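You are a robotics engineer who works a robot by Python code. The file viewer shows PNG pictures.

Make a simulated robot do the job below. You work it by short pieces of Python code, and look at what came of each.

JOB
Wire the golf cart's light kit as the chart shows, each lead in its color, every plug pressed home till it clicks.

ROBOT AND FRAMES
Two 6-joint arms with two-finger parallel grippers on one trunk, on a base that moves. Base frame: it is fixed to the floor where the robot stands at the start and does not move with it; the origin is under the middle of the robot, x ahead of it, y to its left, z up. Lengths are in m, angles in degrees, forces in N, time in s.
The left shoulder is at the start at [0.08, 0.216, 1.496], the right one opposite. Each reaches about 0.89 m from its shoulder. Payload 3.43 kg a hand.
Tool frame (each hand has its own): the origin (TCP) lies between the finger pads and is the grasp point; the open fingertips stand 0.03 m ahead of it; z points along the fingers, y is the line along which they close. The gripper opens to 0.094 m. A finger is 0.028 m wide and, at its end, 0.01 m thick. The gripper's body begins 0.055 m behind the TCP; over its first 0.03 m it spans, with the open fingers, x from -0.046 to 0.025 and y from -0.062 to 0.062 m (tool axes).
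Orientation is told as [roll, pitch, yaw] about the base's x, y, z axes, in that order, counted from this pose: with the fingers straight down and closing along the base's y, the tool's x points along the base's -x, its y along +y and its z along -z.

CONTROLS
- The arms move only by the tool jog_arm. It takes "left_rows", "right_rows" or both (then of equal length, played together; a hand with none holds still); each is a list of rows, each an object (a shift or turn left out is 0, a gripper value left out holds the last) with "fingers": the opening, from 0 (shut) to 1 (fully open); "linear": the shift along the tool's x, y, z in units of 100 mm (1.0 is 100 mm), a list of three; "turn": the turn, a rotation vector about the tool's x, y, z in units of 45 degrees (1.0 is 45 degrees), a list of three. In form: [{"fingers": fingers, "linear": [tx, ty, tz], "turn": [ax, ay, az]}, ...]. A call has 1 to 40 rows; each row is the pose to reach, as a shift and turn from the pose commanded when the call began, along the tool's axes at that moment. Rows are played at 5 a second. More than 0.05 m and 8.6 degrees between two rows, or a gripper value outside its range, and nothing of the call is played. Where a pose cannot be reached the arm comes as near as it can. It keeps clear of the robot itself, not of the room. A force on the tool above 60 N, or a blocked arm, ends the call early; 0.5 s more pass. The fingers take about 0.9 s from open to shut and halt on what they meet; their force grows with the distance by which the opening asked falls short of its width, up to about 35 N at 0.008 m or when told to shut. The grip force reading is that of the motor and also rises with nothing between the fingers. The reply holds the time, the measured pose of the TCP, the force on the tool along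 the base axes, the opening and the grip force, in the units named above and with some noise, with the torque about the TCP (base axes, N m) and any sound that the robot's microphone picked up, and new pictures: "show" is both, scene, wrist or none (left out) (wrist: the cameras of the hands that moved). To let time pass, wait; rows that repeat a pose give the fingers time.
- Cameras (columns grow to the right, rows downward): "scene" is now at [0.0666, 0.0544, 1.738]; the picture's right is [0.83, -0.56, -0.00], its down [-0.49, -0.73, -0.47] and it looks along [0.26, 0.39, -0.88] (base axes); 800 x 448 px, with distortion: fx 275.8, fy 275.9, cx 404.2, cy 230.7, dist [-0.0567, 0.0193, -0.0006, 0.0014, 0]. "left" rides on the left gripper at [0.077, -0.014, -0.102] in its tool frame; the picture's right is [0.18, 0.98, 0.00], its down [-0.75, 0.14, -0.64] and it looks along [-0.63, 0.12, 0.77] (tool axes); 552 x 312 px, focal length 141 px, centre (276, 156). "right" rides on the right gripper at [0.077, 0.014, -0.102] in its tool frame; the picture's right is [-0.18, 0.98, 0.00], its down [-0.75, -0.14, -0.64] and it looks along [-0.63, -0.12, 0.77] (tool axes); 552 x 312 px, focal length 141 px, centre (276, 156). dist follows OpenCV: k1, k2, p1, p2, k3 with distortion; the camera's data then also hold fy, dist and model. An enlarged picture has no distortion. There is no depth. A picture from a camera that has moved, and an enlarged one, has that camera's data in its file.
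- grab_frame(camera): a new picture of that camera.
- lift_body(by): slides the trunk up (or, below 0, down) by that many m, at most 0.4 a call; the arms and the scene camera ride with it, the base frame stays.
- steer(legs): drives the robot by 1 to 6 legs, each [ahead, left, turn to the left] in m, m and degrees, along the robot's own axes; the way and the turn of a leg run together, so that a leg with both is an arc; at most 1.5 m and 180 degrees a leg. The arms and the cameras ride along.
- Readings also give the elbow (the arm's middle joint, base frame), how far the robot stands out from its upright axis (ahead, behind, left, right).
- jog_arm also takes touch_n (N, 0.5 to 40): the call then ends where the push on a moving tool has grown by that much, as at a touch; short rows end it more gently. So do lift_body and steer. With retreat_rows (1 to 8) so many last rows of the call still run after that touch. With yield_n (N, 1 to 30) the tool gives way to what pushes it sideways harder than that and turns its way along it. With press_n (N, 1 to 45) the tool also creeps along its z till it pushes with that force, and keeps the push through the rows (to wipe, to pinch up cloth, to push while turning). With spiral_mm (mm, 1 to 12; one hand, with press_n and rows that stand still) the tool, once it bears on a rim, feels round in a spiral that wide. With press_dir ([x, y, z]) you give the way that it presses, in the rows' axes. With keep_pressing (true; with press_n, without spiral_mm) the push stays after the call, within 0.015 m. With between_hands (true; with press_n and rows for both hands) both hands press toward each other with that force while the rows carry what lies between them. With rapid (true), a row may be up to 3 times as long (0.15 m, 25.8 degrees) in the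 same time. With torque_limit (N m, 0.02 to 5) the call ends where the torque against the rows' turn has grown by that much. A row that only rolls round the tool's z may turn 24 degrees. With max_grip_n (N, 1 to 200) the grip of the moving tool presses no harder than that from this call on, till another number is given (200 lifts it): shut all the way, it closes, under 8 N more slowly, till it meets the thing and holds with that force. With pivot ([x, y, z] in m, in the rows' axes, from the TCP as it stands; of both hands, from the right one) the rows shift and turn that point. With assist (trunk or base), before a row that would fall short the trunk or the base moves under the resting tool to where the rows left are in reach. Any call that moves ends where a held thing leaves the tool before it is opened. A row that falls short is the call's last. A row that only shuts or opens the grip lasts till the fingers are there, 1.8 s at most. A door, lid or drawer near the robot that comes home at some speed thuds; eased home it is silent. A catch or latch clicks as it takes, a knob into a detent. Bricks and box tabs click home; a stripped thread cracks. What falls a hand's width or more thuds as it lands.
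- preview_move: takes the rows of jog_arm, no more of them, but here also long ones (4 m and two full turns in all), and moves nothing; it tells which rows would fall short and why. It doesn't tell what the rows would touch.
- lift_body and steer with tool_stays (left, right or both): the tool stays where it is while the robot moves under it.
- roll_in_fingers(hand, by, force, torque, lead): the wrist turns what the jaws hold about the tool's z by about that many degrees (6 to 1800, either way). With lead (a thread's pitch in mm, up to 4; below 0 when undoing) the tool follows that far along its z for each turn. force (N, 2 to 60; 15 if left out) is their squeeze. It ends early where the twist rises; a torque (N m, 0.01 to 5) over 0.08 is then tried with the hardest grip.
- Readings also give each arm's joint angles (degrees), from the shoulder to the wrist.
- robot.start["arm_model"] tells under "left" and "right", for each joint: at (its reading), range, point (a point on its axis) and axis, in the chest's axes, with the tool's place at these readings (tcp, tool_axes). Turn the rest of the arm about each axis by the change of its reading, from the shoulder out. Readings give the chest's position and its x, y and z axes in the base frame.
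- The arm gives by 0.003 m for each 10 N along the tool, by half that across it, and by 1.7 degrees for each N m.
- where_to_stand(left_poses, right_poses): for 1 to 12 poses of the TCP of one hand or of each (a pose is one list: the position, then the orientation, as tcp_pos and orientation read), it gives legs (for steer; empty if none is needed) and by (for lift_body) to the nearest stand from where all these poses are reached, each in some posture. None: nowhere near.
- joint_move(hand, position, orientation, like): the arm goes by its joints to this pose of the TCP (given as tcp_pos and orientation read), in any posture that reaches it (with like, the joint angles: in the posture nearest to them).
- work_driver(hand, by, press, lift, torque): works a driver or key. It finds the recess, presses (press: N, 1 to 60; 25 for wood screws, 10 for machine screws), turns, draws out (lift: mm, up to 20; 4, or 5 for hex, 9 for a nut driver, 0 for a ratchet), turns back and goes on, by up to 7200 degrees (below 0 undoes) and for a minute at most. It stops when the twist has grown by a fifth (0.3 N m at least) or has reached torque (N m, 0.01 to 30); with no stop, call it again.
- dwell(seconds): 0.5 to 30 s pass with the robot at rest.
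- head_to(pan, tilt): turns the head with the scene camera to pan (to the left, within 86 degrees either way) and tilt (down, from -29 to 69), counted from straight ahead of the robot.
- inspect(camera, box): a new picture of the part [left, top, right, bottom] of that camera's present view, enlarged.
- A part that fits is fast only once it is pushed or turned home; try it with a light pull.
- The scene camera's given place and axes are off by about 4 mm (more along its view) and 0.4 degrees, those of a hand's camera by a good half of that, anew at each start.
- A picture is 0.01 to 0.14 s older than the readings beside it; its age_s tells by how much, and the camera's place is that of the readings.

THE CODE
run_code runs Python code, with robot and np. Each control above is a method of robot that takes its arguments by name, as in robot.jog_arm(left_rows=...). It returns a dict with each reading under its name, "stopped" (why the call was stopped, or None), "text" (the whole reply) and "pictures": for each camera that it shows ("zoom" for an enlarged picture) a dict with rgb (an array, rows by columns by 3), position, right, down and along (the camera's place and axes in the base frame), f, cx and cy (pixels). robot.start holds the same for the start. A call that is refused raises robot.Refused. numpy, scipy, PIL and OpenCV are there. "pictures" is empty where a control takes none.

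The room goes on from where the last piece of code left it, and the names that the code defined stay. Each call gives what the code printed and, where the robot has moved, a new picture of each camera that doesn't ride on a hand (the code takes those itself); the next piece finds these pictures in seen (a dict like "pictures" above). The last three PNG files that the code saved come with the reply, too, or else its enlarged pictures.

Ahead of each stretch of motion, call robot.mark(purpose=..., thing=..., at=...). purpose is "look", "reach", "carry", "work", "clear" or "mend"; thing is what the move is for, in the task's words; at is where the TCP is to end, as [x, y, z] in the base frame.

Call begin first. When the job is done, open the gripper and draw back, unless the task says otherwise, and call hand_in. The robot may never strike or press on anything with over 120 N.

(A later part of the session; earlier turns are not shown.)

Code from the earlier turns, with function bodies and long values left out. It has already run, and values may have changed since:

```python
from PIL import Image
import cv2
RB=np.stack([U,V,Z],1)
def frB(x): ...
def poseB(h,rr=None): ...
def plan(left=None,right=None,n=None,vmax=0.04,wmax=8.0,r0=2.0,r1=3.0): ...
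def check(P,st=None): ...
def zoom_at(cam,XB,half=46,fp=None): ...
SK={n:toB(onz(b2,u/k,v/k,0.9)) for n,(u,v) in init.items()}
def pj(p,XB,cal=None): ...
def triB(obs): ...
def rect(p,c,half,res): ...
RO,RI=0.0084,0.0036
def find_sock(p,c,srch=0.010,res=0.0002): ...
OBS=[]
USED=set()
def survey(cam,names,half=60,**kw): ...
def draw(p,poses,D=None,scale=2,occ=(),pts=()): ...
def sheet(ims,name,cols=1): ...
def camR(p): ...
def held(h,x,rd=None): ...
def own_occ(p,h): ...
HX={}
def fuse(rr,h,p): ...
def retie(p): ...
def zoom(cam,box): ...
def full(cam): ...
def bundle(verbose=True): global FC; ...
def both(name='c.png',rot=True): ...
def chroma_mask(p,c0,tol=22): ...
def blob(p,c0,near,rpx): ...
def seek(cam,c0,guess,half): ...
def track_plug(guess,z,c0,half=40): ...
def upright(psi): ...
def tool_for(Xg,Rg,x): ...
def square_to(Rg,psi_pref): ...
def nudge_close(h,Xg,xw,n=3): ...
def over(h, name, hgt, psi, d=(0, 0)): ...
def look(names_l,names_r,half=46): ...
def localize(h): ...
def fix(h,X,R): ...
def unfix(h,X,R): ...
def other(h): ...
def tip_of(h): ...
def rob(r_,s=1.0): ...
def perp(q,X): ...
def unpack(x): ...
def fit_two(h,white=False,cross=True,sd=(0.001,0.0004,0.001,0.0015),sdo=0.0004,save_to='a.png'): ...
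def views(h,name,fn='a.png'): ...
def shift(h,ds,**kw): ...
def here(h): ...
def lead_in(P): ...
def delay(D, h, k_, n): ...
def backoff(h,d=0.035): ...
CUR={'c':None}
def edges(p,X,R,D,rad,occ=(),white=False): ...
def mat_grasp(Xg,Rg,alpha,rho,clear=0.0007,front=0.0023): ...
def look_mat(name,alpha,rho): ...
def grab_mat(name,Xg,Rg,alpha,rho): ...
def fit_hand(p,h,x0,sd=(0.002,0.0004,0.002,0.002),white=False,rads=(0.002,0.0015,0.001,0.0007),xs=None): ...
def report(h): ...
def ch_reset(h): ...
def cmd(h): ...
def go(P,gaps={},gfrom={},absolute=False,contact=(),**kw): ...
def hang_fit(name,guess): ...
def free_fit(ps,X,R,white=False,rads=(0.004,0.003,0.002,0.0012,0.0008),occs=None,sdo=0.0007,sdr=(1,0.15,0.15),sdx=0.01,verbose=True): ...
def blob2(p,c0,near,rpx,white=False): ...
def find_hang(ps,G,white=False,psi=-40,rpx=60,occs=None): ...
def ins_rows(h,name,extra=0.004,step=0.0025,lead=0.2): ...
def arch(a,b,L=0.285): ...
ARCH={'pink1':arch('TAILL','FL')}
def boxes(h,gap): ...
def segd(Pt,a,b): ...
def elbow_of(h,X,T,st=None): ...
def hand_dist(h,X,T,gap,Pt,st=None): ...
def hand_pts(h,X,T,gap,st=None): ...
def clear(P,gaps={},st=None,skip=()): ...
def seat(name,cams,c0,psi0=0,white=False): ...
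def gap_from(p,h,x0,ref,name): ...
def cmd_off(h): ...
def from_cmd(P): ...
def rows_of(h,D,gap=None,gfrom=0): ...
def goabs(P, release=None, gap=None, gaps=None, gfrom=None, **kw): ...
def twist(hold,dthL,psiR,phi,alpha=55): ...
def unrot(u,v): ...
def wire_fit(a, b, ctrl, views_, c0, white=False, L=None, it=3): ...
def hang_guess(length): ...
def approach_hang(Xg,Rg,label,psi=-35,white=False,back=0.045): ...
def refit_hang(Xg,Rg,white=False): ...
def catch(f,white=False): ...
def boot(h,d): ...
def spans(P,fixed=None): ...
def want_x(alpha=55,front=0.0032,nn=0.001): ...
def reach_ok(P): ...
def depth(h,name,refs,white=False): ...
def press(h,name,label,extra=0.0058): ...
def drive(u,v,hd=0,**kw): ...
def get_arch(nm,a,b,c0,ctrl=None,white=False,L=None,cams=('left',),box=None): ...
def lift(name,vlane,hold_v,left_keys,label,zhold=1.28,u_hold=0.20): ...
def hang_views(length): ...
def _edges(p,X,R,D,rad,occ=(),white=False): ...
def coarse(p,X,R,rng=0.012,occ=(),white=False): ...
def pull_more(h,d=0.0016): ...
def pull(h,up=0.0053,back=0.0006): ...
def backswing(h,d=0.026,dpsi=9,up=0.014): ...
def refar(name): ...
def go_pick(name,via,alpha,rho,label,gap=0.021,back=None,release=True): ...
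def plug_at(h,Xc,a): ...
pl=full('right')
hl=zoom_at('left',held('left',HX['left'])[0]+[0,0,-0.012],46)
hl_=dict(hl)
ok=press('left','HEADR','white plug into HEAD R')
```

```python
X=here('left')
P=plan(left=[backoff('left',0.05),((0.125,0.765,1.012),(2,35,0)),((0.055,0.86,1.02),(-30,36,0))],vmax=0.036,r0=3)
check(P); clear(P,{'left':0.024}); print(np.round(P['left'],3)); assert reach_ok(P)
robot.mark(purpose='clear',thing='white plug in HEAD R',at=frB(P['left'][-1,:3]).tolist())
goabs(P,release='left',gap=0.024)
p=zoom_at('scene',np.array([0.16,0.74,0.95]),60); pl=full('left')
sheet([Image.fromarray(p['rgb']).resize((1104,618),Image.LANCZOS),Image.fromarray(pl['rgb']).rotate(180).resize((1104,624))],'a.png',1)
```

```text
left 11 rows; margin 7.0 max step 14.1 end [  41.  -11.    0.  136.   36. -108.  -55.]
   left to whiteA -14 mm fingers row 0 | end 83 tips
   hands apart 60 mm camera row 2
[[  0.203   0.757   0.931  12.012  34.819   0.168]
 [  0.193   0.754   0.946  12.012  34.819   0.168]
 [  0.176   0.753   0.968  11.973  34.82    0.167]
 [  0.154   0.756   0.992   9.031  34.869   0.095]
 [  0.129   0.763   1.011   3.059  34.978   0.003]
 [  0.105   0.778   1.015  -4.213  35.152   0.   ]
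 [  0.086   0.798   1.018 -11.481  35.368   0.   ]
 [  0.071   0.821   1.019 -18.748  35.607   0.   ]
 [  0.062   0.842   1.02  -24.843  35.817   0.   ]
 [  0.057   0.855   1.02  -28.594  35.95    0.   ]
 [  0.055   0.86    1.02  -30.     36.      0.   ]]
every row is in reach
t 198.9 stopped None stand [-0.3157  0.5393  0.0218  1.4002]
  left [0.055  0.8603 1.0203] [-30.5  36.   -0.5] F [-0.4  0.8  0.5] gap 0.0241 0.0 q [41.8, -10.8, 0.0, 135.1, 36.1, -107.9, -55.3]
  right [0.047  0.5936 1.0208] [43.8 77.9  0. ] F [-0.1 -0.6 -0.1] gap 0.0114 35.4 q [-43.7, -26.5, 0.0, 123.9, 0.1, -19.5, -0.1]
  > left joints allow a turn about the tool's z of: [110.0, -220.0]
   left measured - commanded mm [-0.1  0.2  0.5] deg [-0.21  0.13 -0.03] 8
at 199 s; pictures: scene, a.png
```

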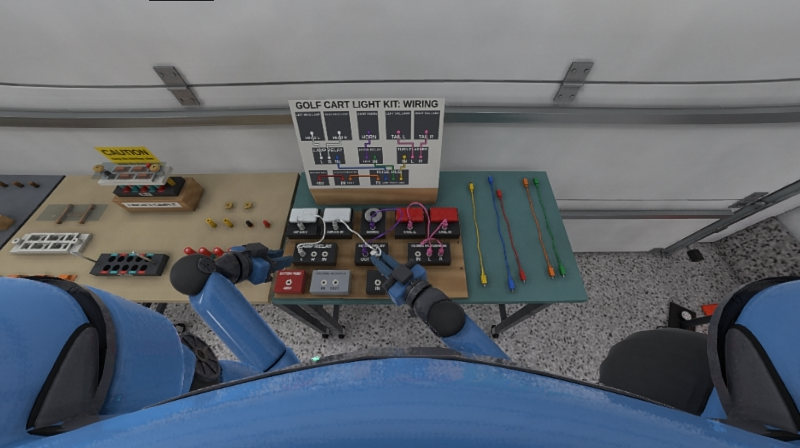

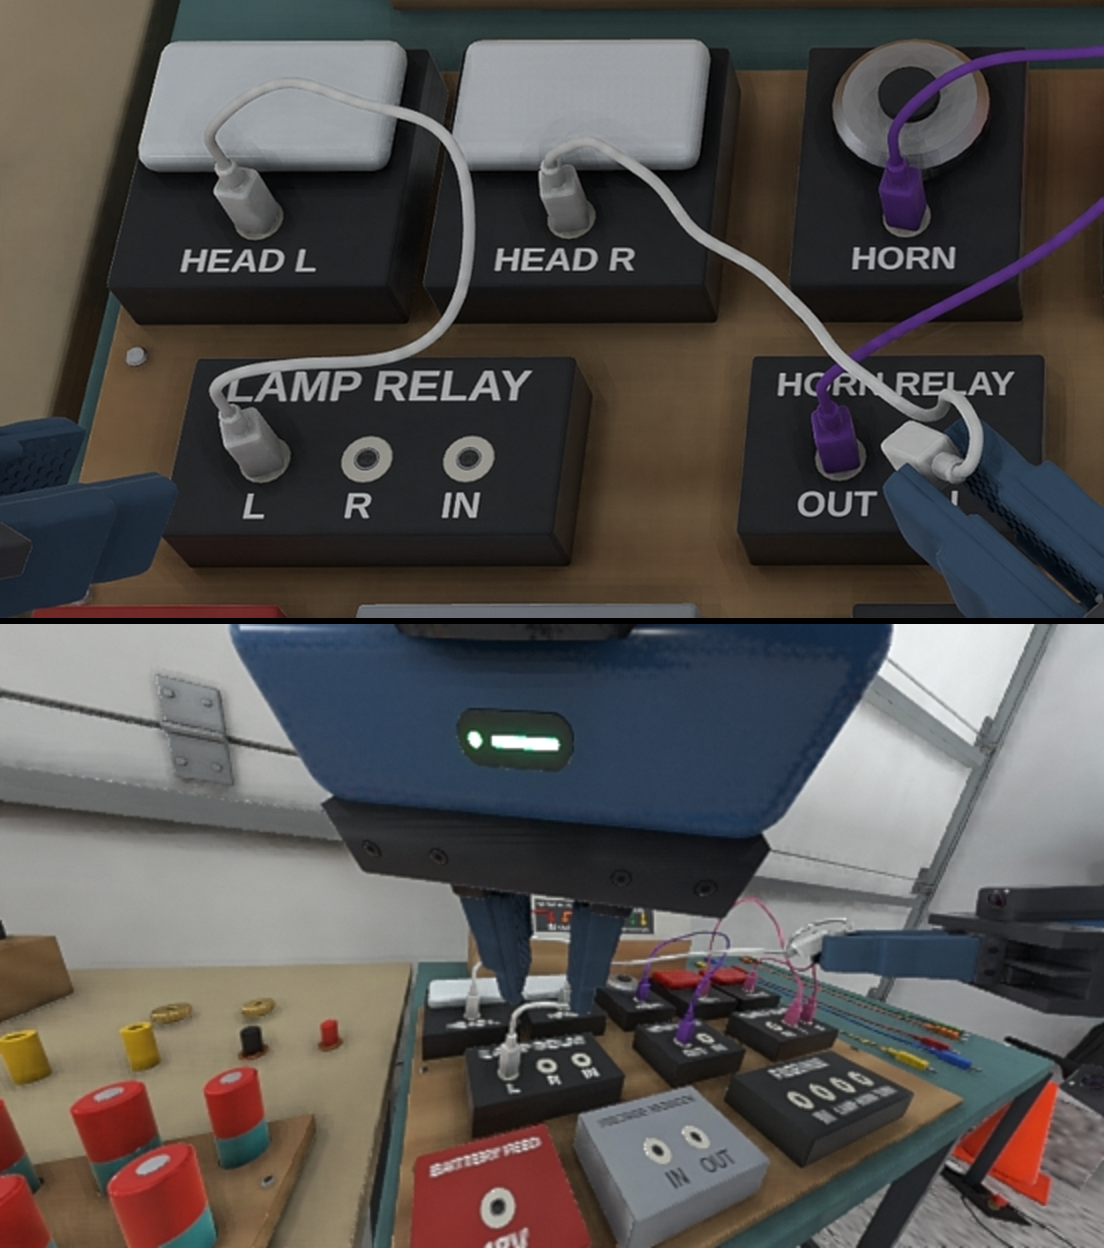

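```python
import collections; print(collections.Counter((o[1],o[0]['cam']) for o in OBS if o[1] in('VIN','VOUT','BAT')))
SK['VOUT']=SK['VIN']-[0,0.034,0]
pv=zoom_at('left',(SK['VIN']+SK['VOUT'])/2,46); sv=zoom_at('scene',(SK['VIN']+SK['VOUT'])/2,34)
sheet([draw(pv,[],pts=[SK['VIN'],SK['VOUT']]).rotate(180),draw(sv,[],pts=[SK['VIN'],SK['VOUT']],scale=1104/800)],'a.png',1)
```

```text
Counter({('BAT', 'scene'): 2, ('VIN', 'scene'): 1, ('BAT', 'left'): 1})
at 199 s; pictures: a.png
```

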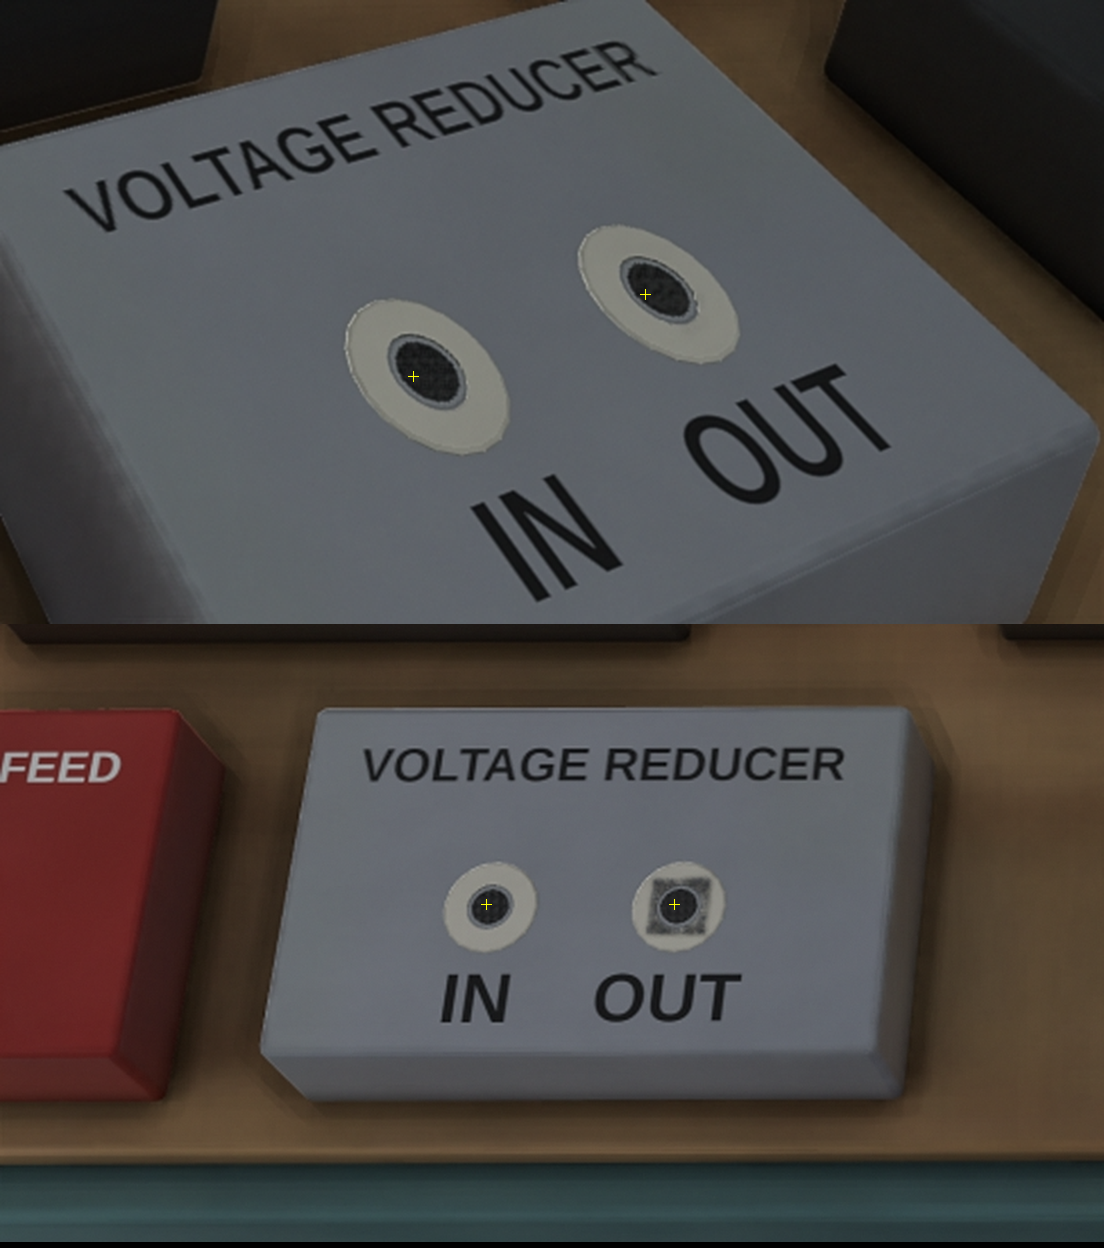

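```python
print(RO,RI)
_find_sock=find_sock
def find_sock(p,c,srch=0.010,res=0.0002):
    if not(c[0]<0.08 and 0.70<c[1]<0.81): return _find_sock(p,c,srch,res)
    im,ok=rect(p,c,srch+0.0105,res); f=im.astype(np.float32); g=f[...,0]+1.0*(f[...,0]-f[...,2])
    m=int(round(0.0105/res)); yy,xx=np.mgrid[-m:m+1,-m:m+1]*res; rr=np.hypot(xx,yy); st=lambda r_:np.clip((r_-rr)/0.0004+.5,0,1)
    t=(0.55+0.45*st(RO)-0.45*st(RI)-0.35*st(RI-0.0006)).astype(np.float32)
    s=cv2.matchTemplate(g,t,cv2.TM_CCOEFF_NORMED); i,j=np.unravel_index(np.argmax(s),s.shape)
    if i in (0,s.shape[0]-1) or j in (0,s.shape[1]-1): return None
    if not ok[i+8:i+2*m-7,j+8:j+2*m-7].all(): return None
    di=0.5*(s[i-1,j]-s[i+1,j])/(s[i-1,j]-2*s[i,j]+s[i+1,j]); dj=0.5*(s[i,j-1]-s[i,j+1])/(s[i,j-1]-2*s[i,j]+s[i,j+1])
    n=(s.shape[0]-1)/2; return np.array([c[0]-(i+di-n)*res,c[1]-(j+dj-n)*res,c[2]]),float(s[i,j])
OBS[:]=[o for o in OBS if not(o[1]=='VIN') and not (o[1]=='HRIN' and o[0].get('id')==229)]
look(['VIN+VOUT','BAT','LRR+LRIN','HIN+HLAMP','HHORN+HTURN','HRIN'],[])
survey('scene',['VIN+VOUT','BAT','LRR+LRIN','HIN'],half=34,srch=0.005,thr=0.85)
bundle()
print({k:np.round(v,4).tolist() for k,v in SK.items()})
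```

```text
0.0084 0.0036
left 242 [('VOUT', [-0.1, -1.8], 0.94), ('VIN', [-0.2, -1.7], 0.94)]
left 243 [('BAT', [-0.2, -1.3], 0.96)]
left 244 [('LRIN', [0.1, -1.7], 0.96), ('LRR', [0.1, -1.6], 0.97)]
left 245 [('HIN', [-0.2, -2.0], 0.95), ('HLAMP', [-0.2, -2.1], 0.95), ('HHORN', [-0.2, -2.2], 0.95), ('HTURN', [-0.2, -2.4], 0.94)]
left 246 [('HIN', [-0.2, -2.0], 0.95), ('HLAMP', [-0.2, -2.1], 0.95), ('HHORN', [-0.2, -2.2], 0.95), ('HTURN', [-0.3, -2.3], 0.94)]
left 247 [('HRIN', [0.0, -2.2], 0.95), ('FIN', [-0.0, -2.5], 0.94)]
scene 248 [('VIN', [-0.3, -0.6], 0.95)]
scene 249 [('BAT', [-0.3, -0.5], 0.97)]
scene 250 [('LRIN', [-0.3, -0.5], 0.97), ('LRR', [-0.3, -0.5], 0.97)]
scene 251 [('HIN', [-0.3, -0.3], 0.97)]
obs 221 rms 0.4 z 0.8886 sd socket mm [0.41 0.23 0.5 ] stand [ 0.1  0.1  0.  -0.   0.   0. ] FC [0.0136 0.001  0.0298]
  scene [-0.39  0.7  -0.71] [-0.3  -0.23  0.16] sd [1.26 1.44 1.02]
  left [-1.67  1.35 -0.12] [-0.1   0.09 -0.16] sd [0.26 0.47 0.46]
  right [-1.67 -2.75 -0.99] [-0.01 -0.28  0.1 ] sd [0.17 0.46 0.5 ]
  pose noise mm/deg 0.32 0.005
{'HORN': [0.2251, 0.6436, 0.8886], 'TAILL': [0.2255, 0.5256, 0.8886], 'TAILR': [0.2258, 0.4158, 0.8886], 'LRIN': [0.1318, 0.7845, 0.8886], 'HROUT': [0.1322, 0.6602, 0.8886], 'HRIN': [0.1323, 0.6262, 0.8886], 'FIN': [0.1327, 0.5024, 0.8887], 'FL': [0.1328, 0.4683, 0.8886], 'FR': [0.1328, 0.4344, 0.8887], 'VOUT': [0.0419, 0.7411, 0.8886], 'HIN': [0.0422, 0.6191, 0.8886], 'HLAMP': [0.0424, 0.585, 0.8886], 'HHORN': [0.0425, 0.5509, 0.8886], 'HTURN': [0.0426, 0.5169, 0.8886], 'HEADR': [0.2247, 0.7617, 0.8886], 'HEADL': [0.2243, 0.8718, 0.8887], 'LRR': [0.1316, 0.8184, 0.8886], 'LRL': [0.1315, 0.8523, 0.8886], 'VIN': [0.0418, 0.7751, 0.8886], 'BAT': [0.0415, 0.878, 0.8886]}
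at 199 s; pictures: 762_zoom.png, 763_zoom.png, 764_zoom.png
```

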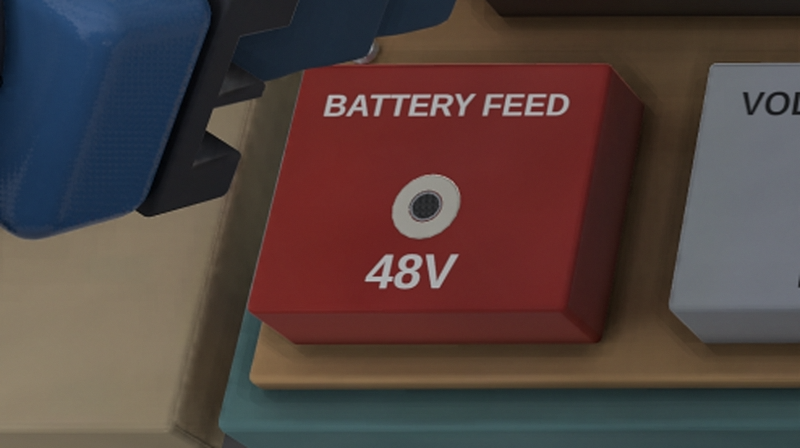

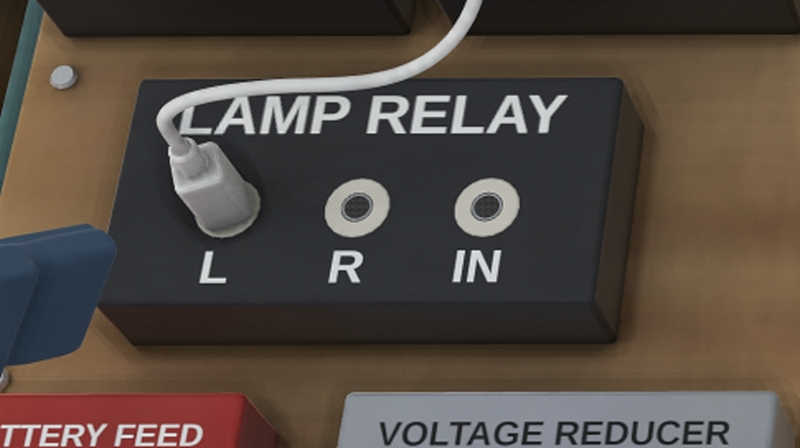

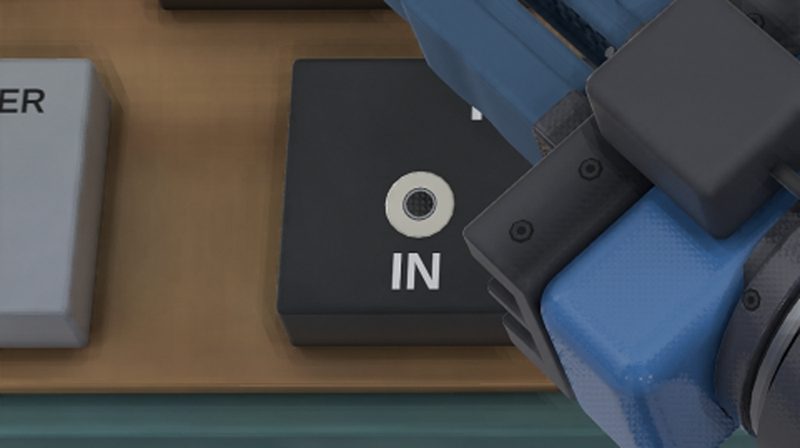

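```python
get_arch('whiteA','HEADL','LRL',CUR['c'],ctrl=ARCH['whiteA'][3:-3][[6,12,17,22,27,33]]+np.array([[0,0,0],[0,.005,0],[0,.02,0],[0,.025,0],[0,.02,0],[0.005,0.005,0]]),white=True)
robot.mark(purpose='carry',thing='second white lead to LAMP RELAY R',at=frB(here('right')[:3]+[0,0.131,0]).tolist())
drive(-0.315,0.67)
p=zoom_at('scene',np.array([0.14,0.78,0.95]),55); pl=full('left')
sheet([Image.fromarray(p['rgb']).resize((1104,618),Image.LANCZOS),Image.fromarray(zoom_at('left',np.array([0.13,0.76,0.97]),110)['rgb']).rotate(180).resize((1104,624))],'a.png',1)
```

```text
whiteA [[0.219, 0.851, 0.962], [0.223, 0.8, 0.966], [0.208, 0.785, 0.928], [0.181, 0.807, 0.947], [0.143, 0.831, 0.955]]
t 201.0 stopped None stand [-0.3144  0.6686 -0.0633  1.4005]
  left [0.0568 0.9885 1.0188] [-30.6  36.   -0.7] F [ 0.5 -0.2 -0.6] gap 0.0241 0.1 q [41.6, -10.9, 0.0, 135.1, 35.9, -107.7, -55.1]
  right [0.0483 0.7233 1.0204] [43.6 77.9 -0. ] F [-1.5  0.6  0.2] gap 0.0114 35.3 q [-43.7, -26.5, 0.0, 123.9, 0.1, -19.5, -0.1]
at 201 s; pictures: scene, c.png, a.png
```

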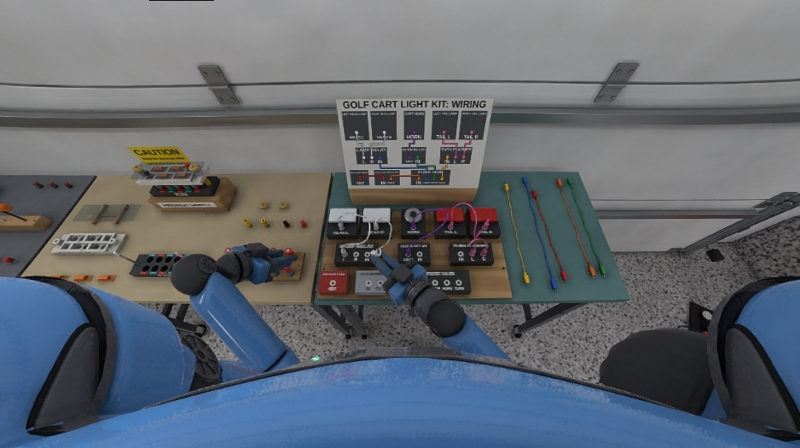

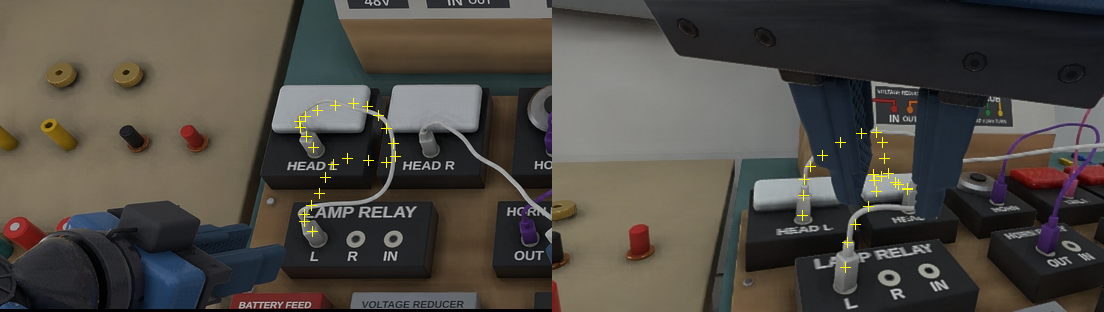

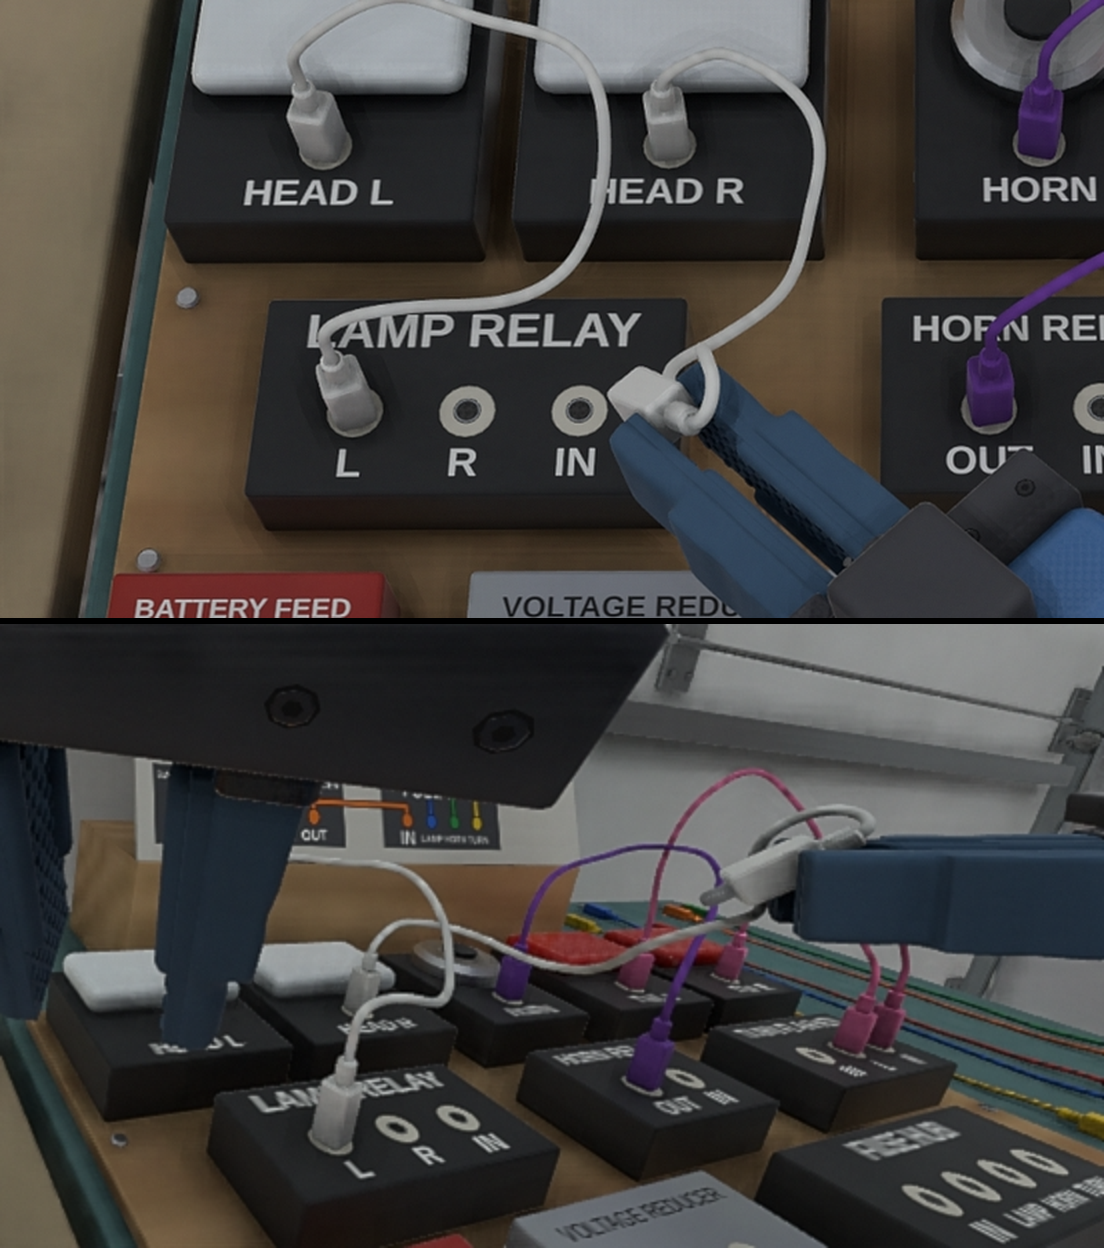

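```python
ARCH['whiteA']=np.r_[ARCH['whiteA'][:24],np.array([[0.195,0.783,0.945],[0.18,0.787,0.935],[0.165,0.795,0.932],[0.152,0.81,0.935],[0.143,0.83,0.94],[0.135,0.847,0.936]]),[SK['LRL']+[0,0,z] for z in (0.035,0.025,0.015,0.005)]]
S='LRR'
Rk=[plug_at('right',[0.062,0.785,0.985],(44,48,0)),over('right',S,0.026,41,(-0.035,-0.004)),over('right',S,0.014,40)]
P=plan(right=Rk,vmax=0.025,wmax=7,r1=4); check(P); clear(P); spans(P,('left','HEADR')); print(np.round(P['right'],3)); assert reach_ok(P)
robot.mark(purpose='carry',thing='second white lead to LAMP RELAY R',at=frB(P['right'][-1,:3]).tolist())
goabs(P)
Xr,Rr=held('right',HX['right'])
q=zoom_at('right',Xr+[0,0,-0.005],60); p=zoom_at('left',Xr+[0.01,-0.01,0.0],60); s_=zoom_at('scene',Xr+[0.02,-0.02,0],40)
sheet([Image.fromarray(q['rgb']).rotate(180).resize((1104,624),Image.LANCZOS),Image.fromarray(p['rgb']).rotate(180).resize((1104,624),Image.LANCZOS)],'a.png',1); Image.fromarray(s_['rgb']).save('b.png')
```

```text
right 12 rows; margin 18.3 max step 11.0 end [-47.   5.   0. 105.  -4. -76.   7.]
   right to whiteA 6 mm tips row 11 | end 6 tips
   hands apart 112 mm fingers row 9
   boot to boot mm [200, 199, 196, 193, 189, 182, 167, 151, 135, 122, 115, 112]
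[[ 0.047  0.726  1.02  43.674 75.601 -0.033]
 [ 0.045  0.731  1.019 43.809 70.503 -0.024]
 [ 0.043  0.74   1.017 43.923 63.987 -0.014]
 [ 0.043  0.749  1.012 43.982 57.471 -0.006]
 [ 0.042  0.76   1.006 43.999 50.955 -0.001]
 [ 0.045  0.773  0.996 43.729 44.451  0.   ]
 [ 0.056  0.786  0.981 42.638 38.914  0.   ]
 [ 0.071  0.797  0.966 41.465 35.315  0.   ]
 [ 0.088  0.801  0.956 40.656 34.699  0.   ]
 [ 0.102  0.803  0.952 40.26  34.699  0.   ]
 [ 0.111  0.804  0.949 40.065 34.699  0.   ]
 [ 0.114  0.804  0.949 40.    34.699  0.   ]]
every row is in reach
t 204.5 stopped None stand [-0.3162  0.6668 -0.0687  1.4009]
  left [0.0562 0.9887 1.0186] [-30.4  35.9  -0.5] F [ 0.8 -0.3 -0.8] gap 0.0241 0.1 q [41.6, -10.8, 0.0, 135.1, 35.9, -107.7, -55.1]
  right [0.114  0.8035 0.9488] [40.5 34.7  0.3] F [-1.1  0.1 -1. ] gap 0.0114 35.0 q [-46.8, 5.1, 0.0, 105.0, -3.7, -75.6, 6.3]
  > right joints allow a turn about the tool's z of: [160.0, -170.0]
   right measured - commanded mm [-0.  -0.3  0. ] deg [0.06 0.06 0.11] 2
at 205 s; pictures: scene, a.png, b.png
```

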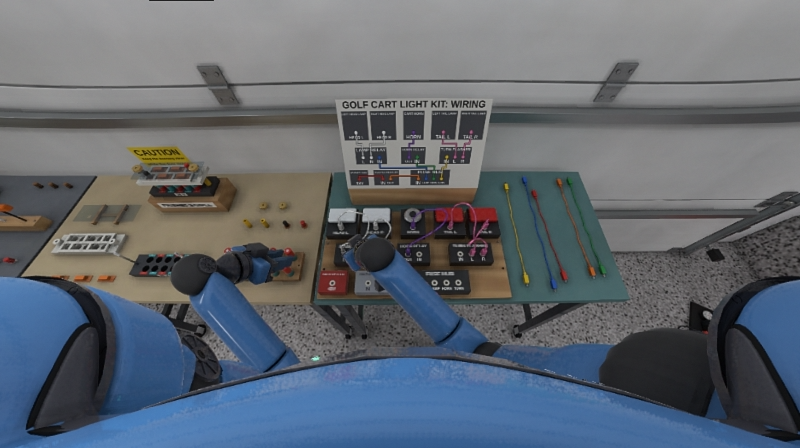

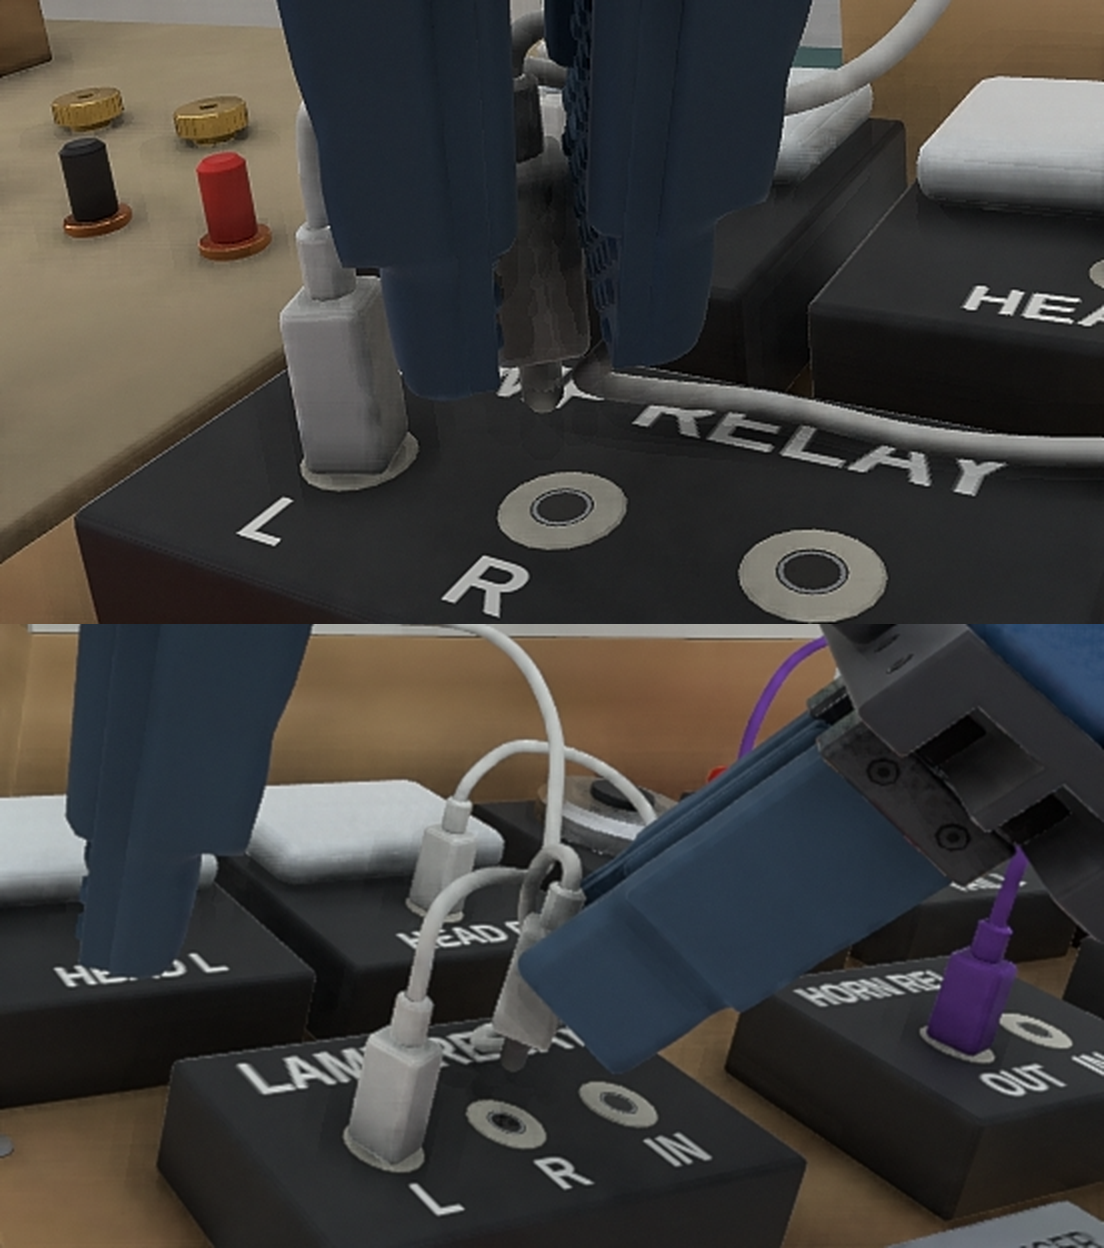

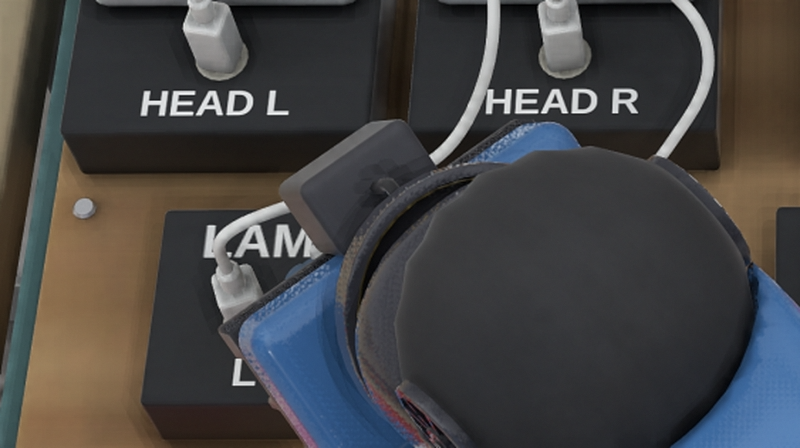

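```python
def rp(p,x,y,W=1104,H=624):
    h,w=p['rgb'].shape[:2]; return (p,w-1-(x+0.5)*w/W+0.5,h-1-(y+0.5)*h/H+0.5)
look(['LRR+LRIN'],['LRR','LRIN']); localize('left'); localize('right')
Xb,e=triB([rp(q,585,380),rp(p,485,416)]); print(Xb,e,Xb-SK['LRR'])
Xt,e=triB([rp(q,543,408),rp(p,513,445)]); print('tip',Xt,e,Xb-Xt)
print(np.round(HX['right']*1000,2))
HX['right'],_=fit_two('right',white=True,sd=(0.0008,0.0003,0.0008,0.001),save_to='a.png'); report('right'); ins_rows('right','LRR');
```

```text
left 259 [('LRIN', [-2.1, 2.0], 0.96), ('LRR', [-2.1, 1.8], 0.96)]
right 260 [('LRIN', [0.3, -0.3], 0.94), ('LRR', [0.3, -0.3], 0.94)]
right 261 [('LRIN', [0.3, -0.3], 0.94), ('LRR', [0.3, -0.3], 0.94)]
left located: shift mm [ 0.61 -0.11  1.18] turn 0.02 n 2 rms 0.13
right located: shift mm [-0.33  0.27 -0.01] turn 0.01 n 4 rms 0.08
[0.1418 0.8187 0.9018] [0.0001 0.0001] [0.0102 0.0003 0.0131]
tip [0.1321 0.8196 0.9018] [0.001 0.001] [ 0.0097 -0.0009 -0.    ]
[-5.22 -0.05 32.18 55.3 ]
right in hand [-5.7  -0.16 33.3  57.99  0.23 -0.26] n 49 41 rms 0.84
right plug front clear of fingertips mm 5.06 tip edge middle at n 6.58
tip over socket mm [ 0.9   1.26 13.45] axis [ 0.034  0.032 -0.999]
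at 205 s; pictures: a.png
```

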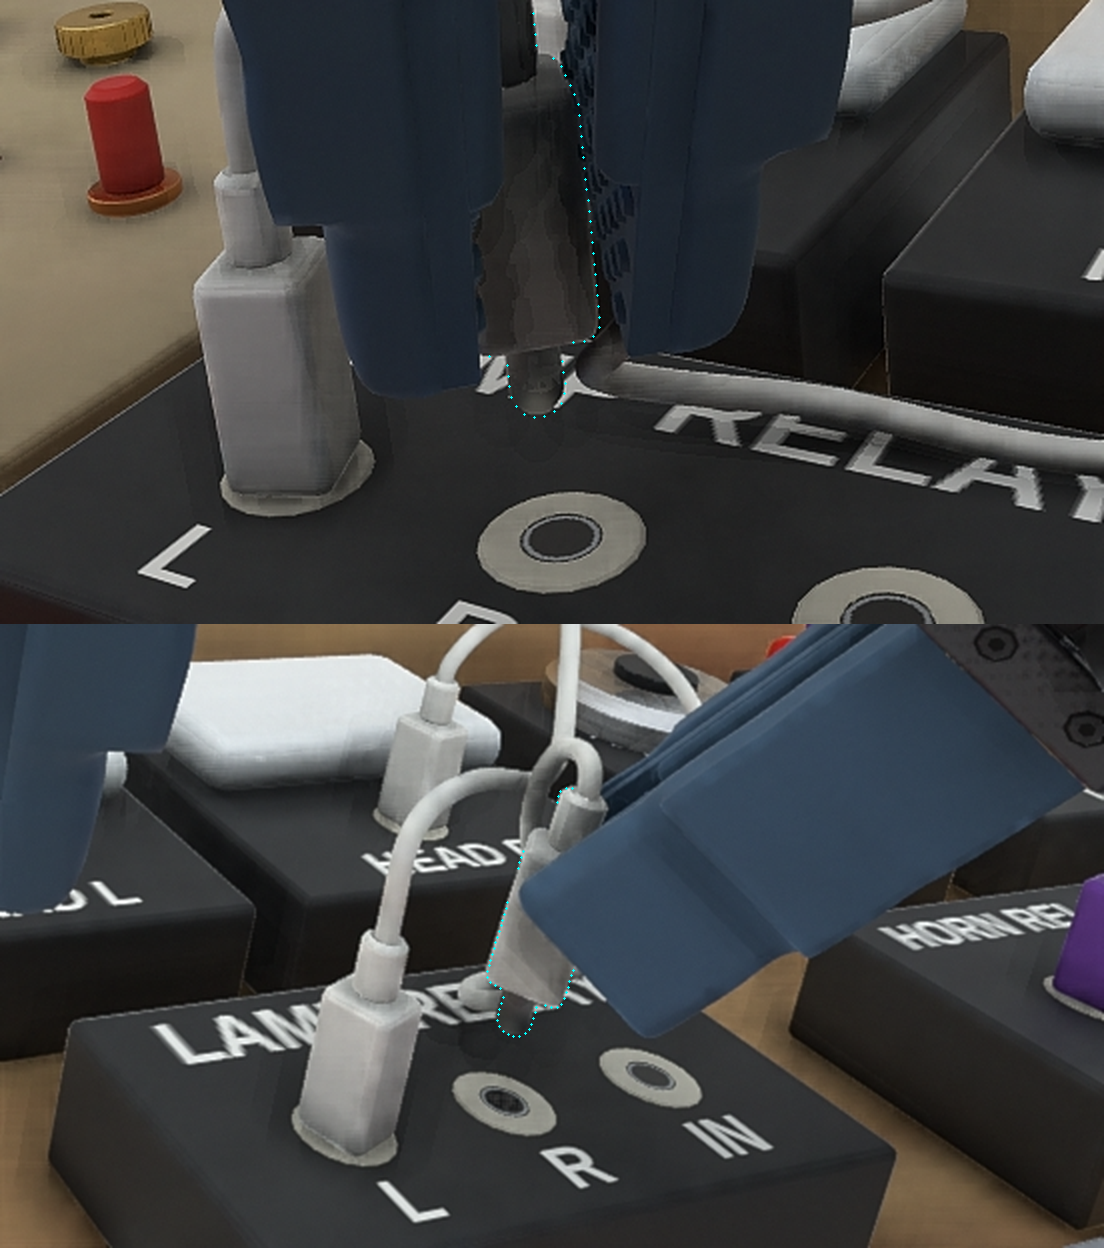

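```python
Dins,Xhome=ins_rows('right','LRR',0.0058,lead=0.12); print(np.round(Dins,4),Xhome)
```

```text
tip over socket mm [ 0.9   1.26 13.45] axis [ 0.034  0.032 -0.999]
[[ 0.1142  0.8036  0.9461 40.3608 33.6822  0.1728]
 [ 0.1145  0.8037  0.9434 40.2706 32.6792  0.0648]
 [ 0.1147  0.8038  0.9406 40.2105 32.0105 -0.0072]
 [ 0.1147  0.8038  0.9375 40.2105 32.0105 -0.0072]
 [ 0.1147  0.8038  0.9351 40.2105 32.0105 -0.0072]
 [ 0.1147  0.8038  0.9327 40.2105 32.0105 -0.0072]
 [ 0.1147  0.8038  0.9303 40.2105 32.0105 -0.0072]
 [ 0.1147  0.8038  0.9279 40.2105 32.0105 -0.0072]
 [ 0.1148  0.8038  0.9255 40.2105 32.0105 -0.0072]
 [ 0.115   0.804   0.9231 40.2105 32.0105 -0.0072]
 [ 0.1152  0.8042  0.9208 40.2105 32.0105 -0.0072]] [0.1147 0.8038 0.9266]
at 205 s; pictures: none, as the robot has not moved
```

```python
off=cmd('right')[0]-poseB('right')[0]; Dabs=Dins+np.r_[off,0,0,0]
robot.mark(purpose='work',thing='white plug into LAMP RELAY R',at=frB(Xhome).tolist())
rr=goabs({'right':Dabs[:6]},touch_n=12)
Xr,Rr=held('right',HX['right'])
q=zoom_at('right',Xr+[0,0,-0.008],46); p=zoom_at('left',Xr+[0,0,-0.005],46)
br=lambda p:Image.fromarray(np.clip((p['rgb']/255.)**0.65*255,0,255).astype(np.uint8)).rotate(180).resize((1104,624),Image.LANCZOS)
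sheet([br(q),br(p)],'a.png',1)
```

```text
t 206.2 stopped None stand [-0.3166  0.6666 -0.0687  1.401 ]
  left [0.056  0.9885 1.0187] [-30.5  36.   -0.5] F [ 0.3  0.3 -0.3] gap 0.0241 0.3 q [41.6, -10.9, 0.0, 135.1, 35.9, -107.7, -55.1]
  right [0.1136 0.8036 0.9343] [40.2 32.4 -0.1] F [ 0.  -0.2  3.3] gap 0.0114 34.7 q [-46.8, 5.8, 0.0, 102.3, -3.7, -76.0, 6.3]
  > right joints allow a turn about the tool's z of: [160.0, -170.0]
   right measured - commanded mm [-1.1 -0.5  1.7] deg [ 0.21 -0.35  0.08] 3
at 206 s; pictures: scene, a.png
```

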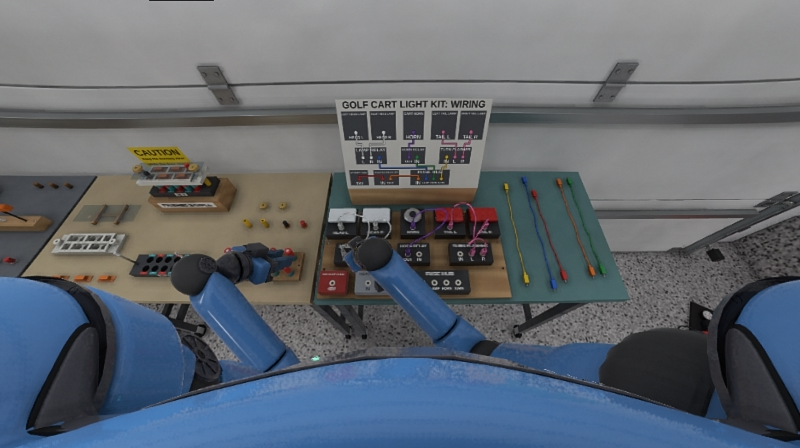

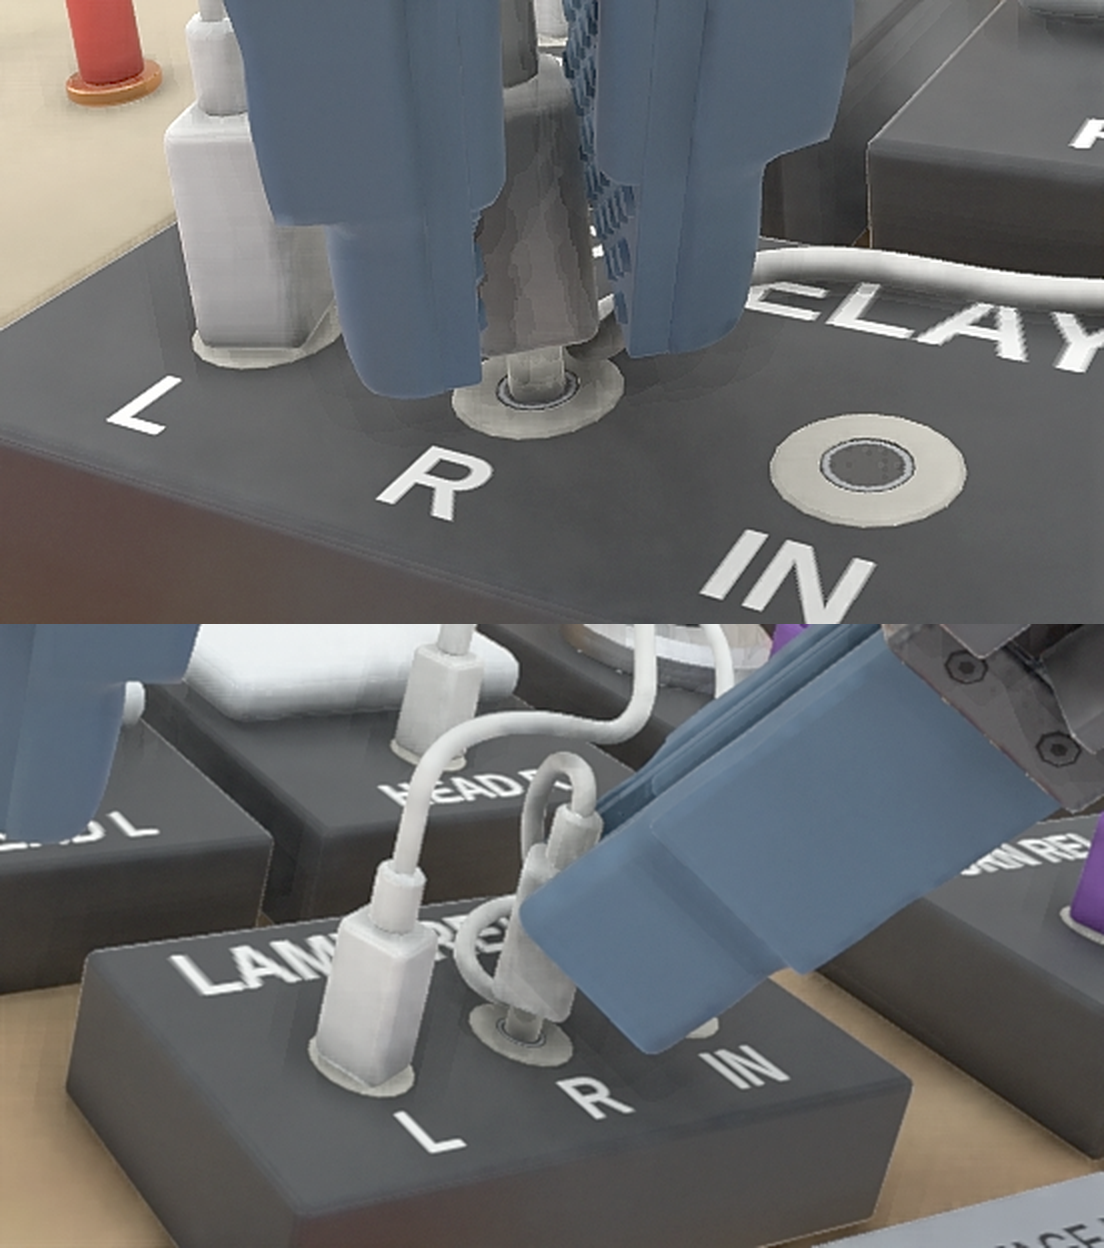

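```python
def finish(h,name,label,D,Xhome):
    rr=goabs({h:np.r_[D,D[-1:]]},touch_n=22); e=poseB(h)[0]-Xhome; print('from home mm',np.round(e*1000,2))
    ok='snap' in rr['text'] and not rr['stopped']
    if ok:
        USED.add(name); fz=(np.array(rr[h+'_force'])@RB)[2]
        robot.mark(purpose='work',thing='light pull on the '+label,at=frB(Xhome).tolist())
        rr=pull(h,up=float(np.clip((fz+3.5)/1850,0.0065,0.009)),back=0.0006); print('after pull, from home mm',np.round((poseB(h)[0]-Xhome)*1000,2))
    return ok
print(finish('right','LRR','white plug into LAMP RELAY R',Dabs[6:],Xhome))
depth('right','LRR',['LRIN'],white=True)
Xr,Rr=held('right',HX['right'])
q=zoom_at('right',Xr+[0,0,-0.008],46); p=zoom_at('left',Xr+[0,0,-0.005],46)
sheet([br(q),br(p)],'a.png',1)
```

```text
t 207.6 stopped None stand [-0.3178  0.6652 -0.0742  1.4003]
  left [0.0545 0.9867 1.0209] [-30.3  36.1  -0.3] F [ 0.3 -0.   0.3] gap 0.0241 0.2 q [41.6, -10.9, 0.0, 135.0, 35.9, -107.7, -55.2]
  right [0.113  0.8046 0.9287] [40.  32.8 -0.3] F [-4.4 -4.6 15.1] gap 0.0114 35.4 q [-46.8, 5.7, 0.0, 101.2, -3.7, -74.4, 6.4]
  > right joints allow a turn about the tool's z of: [160.0, -170.0]
   right measured - commanded mm [-2.2  0.1  8. ] deg [ 0.4  -0.71  0.01] 4
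from home mm [-1.67  0.82  2.11]
False
right located: shift mm [ 0.62 -1.08  0.07] turn 0.01 n 1 rms 0.17
right in hand [-5.51 -0.09 33.4  58.09  0.    0.  ] n 38 0 rms 0.9
LRR front face over socket mm [-0.35 -0.27  2.32]
at 208 s; pictures: scene, a.png
```

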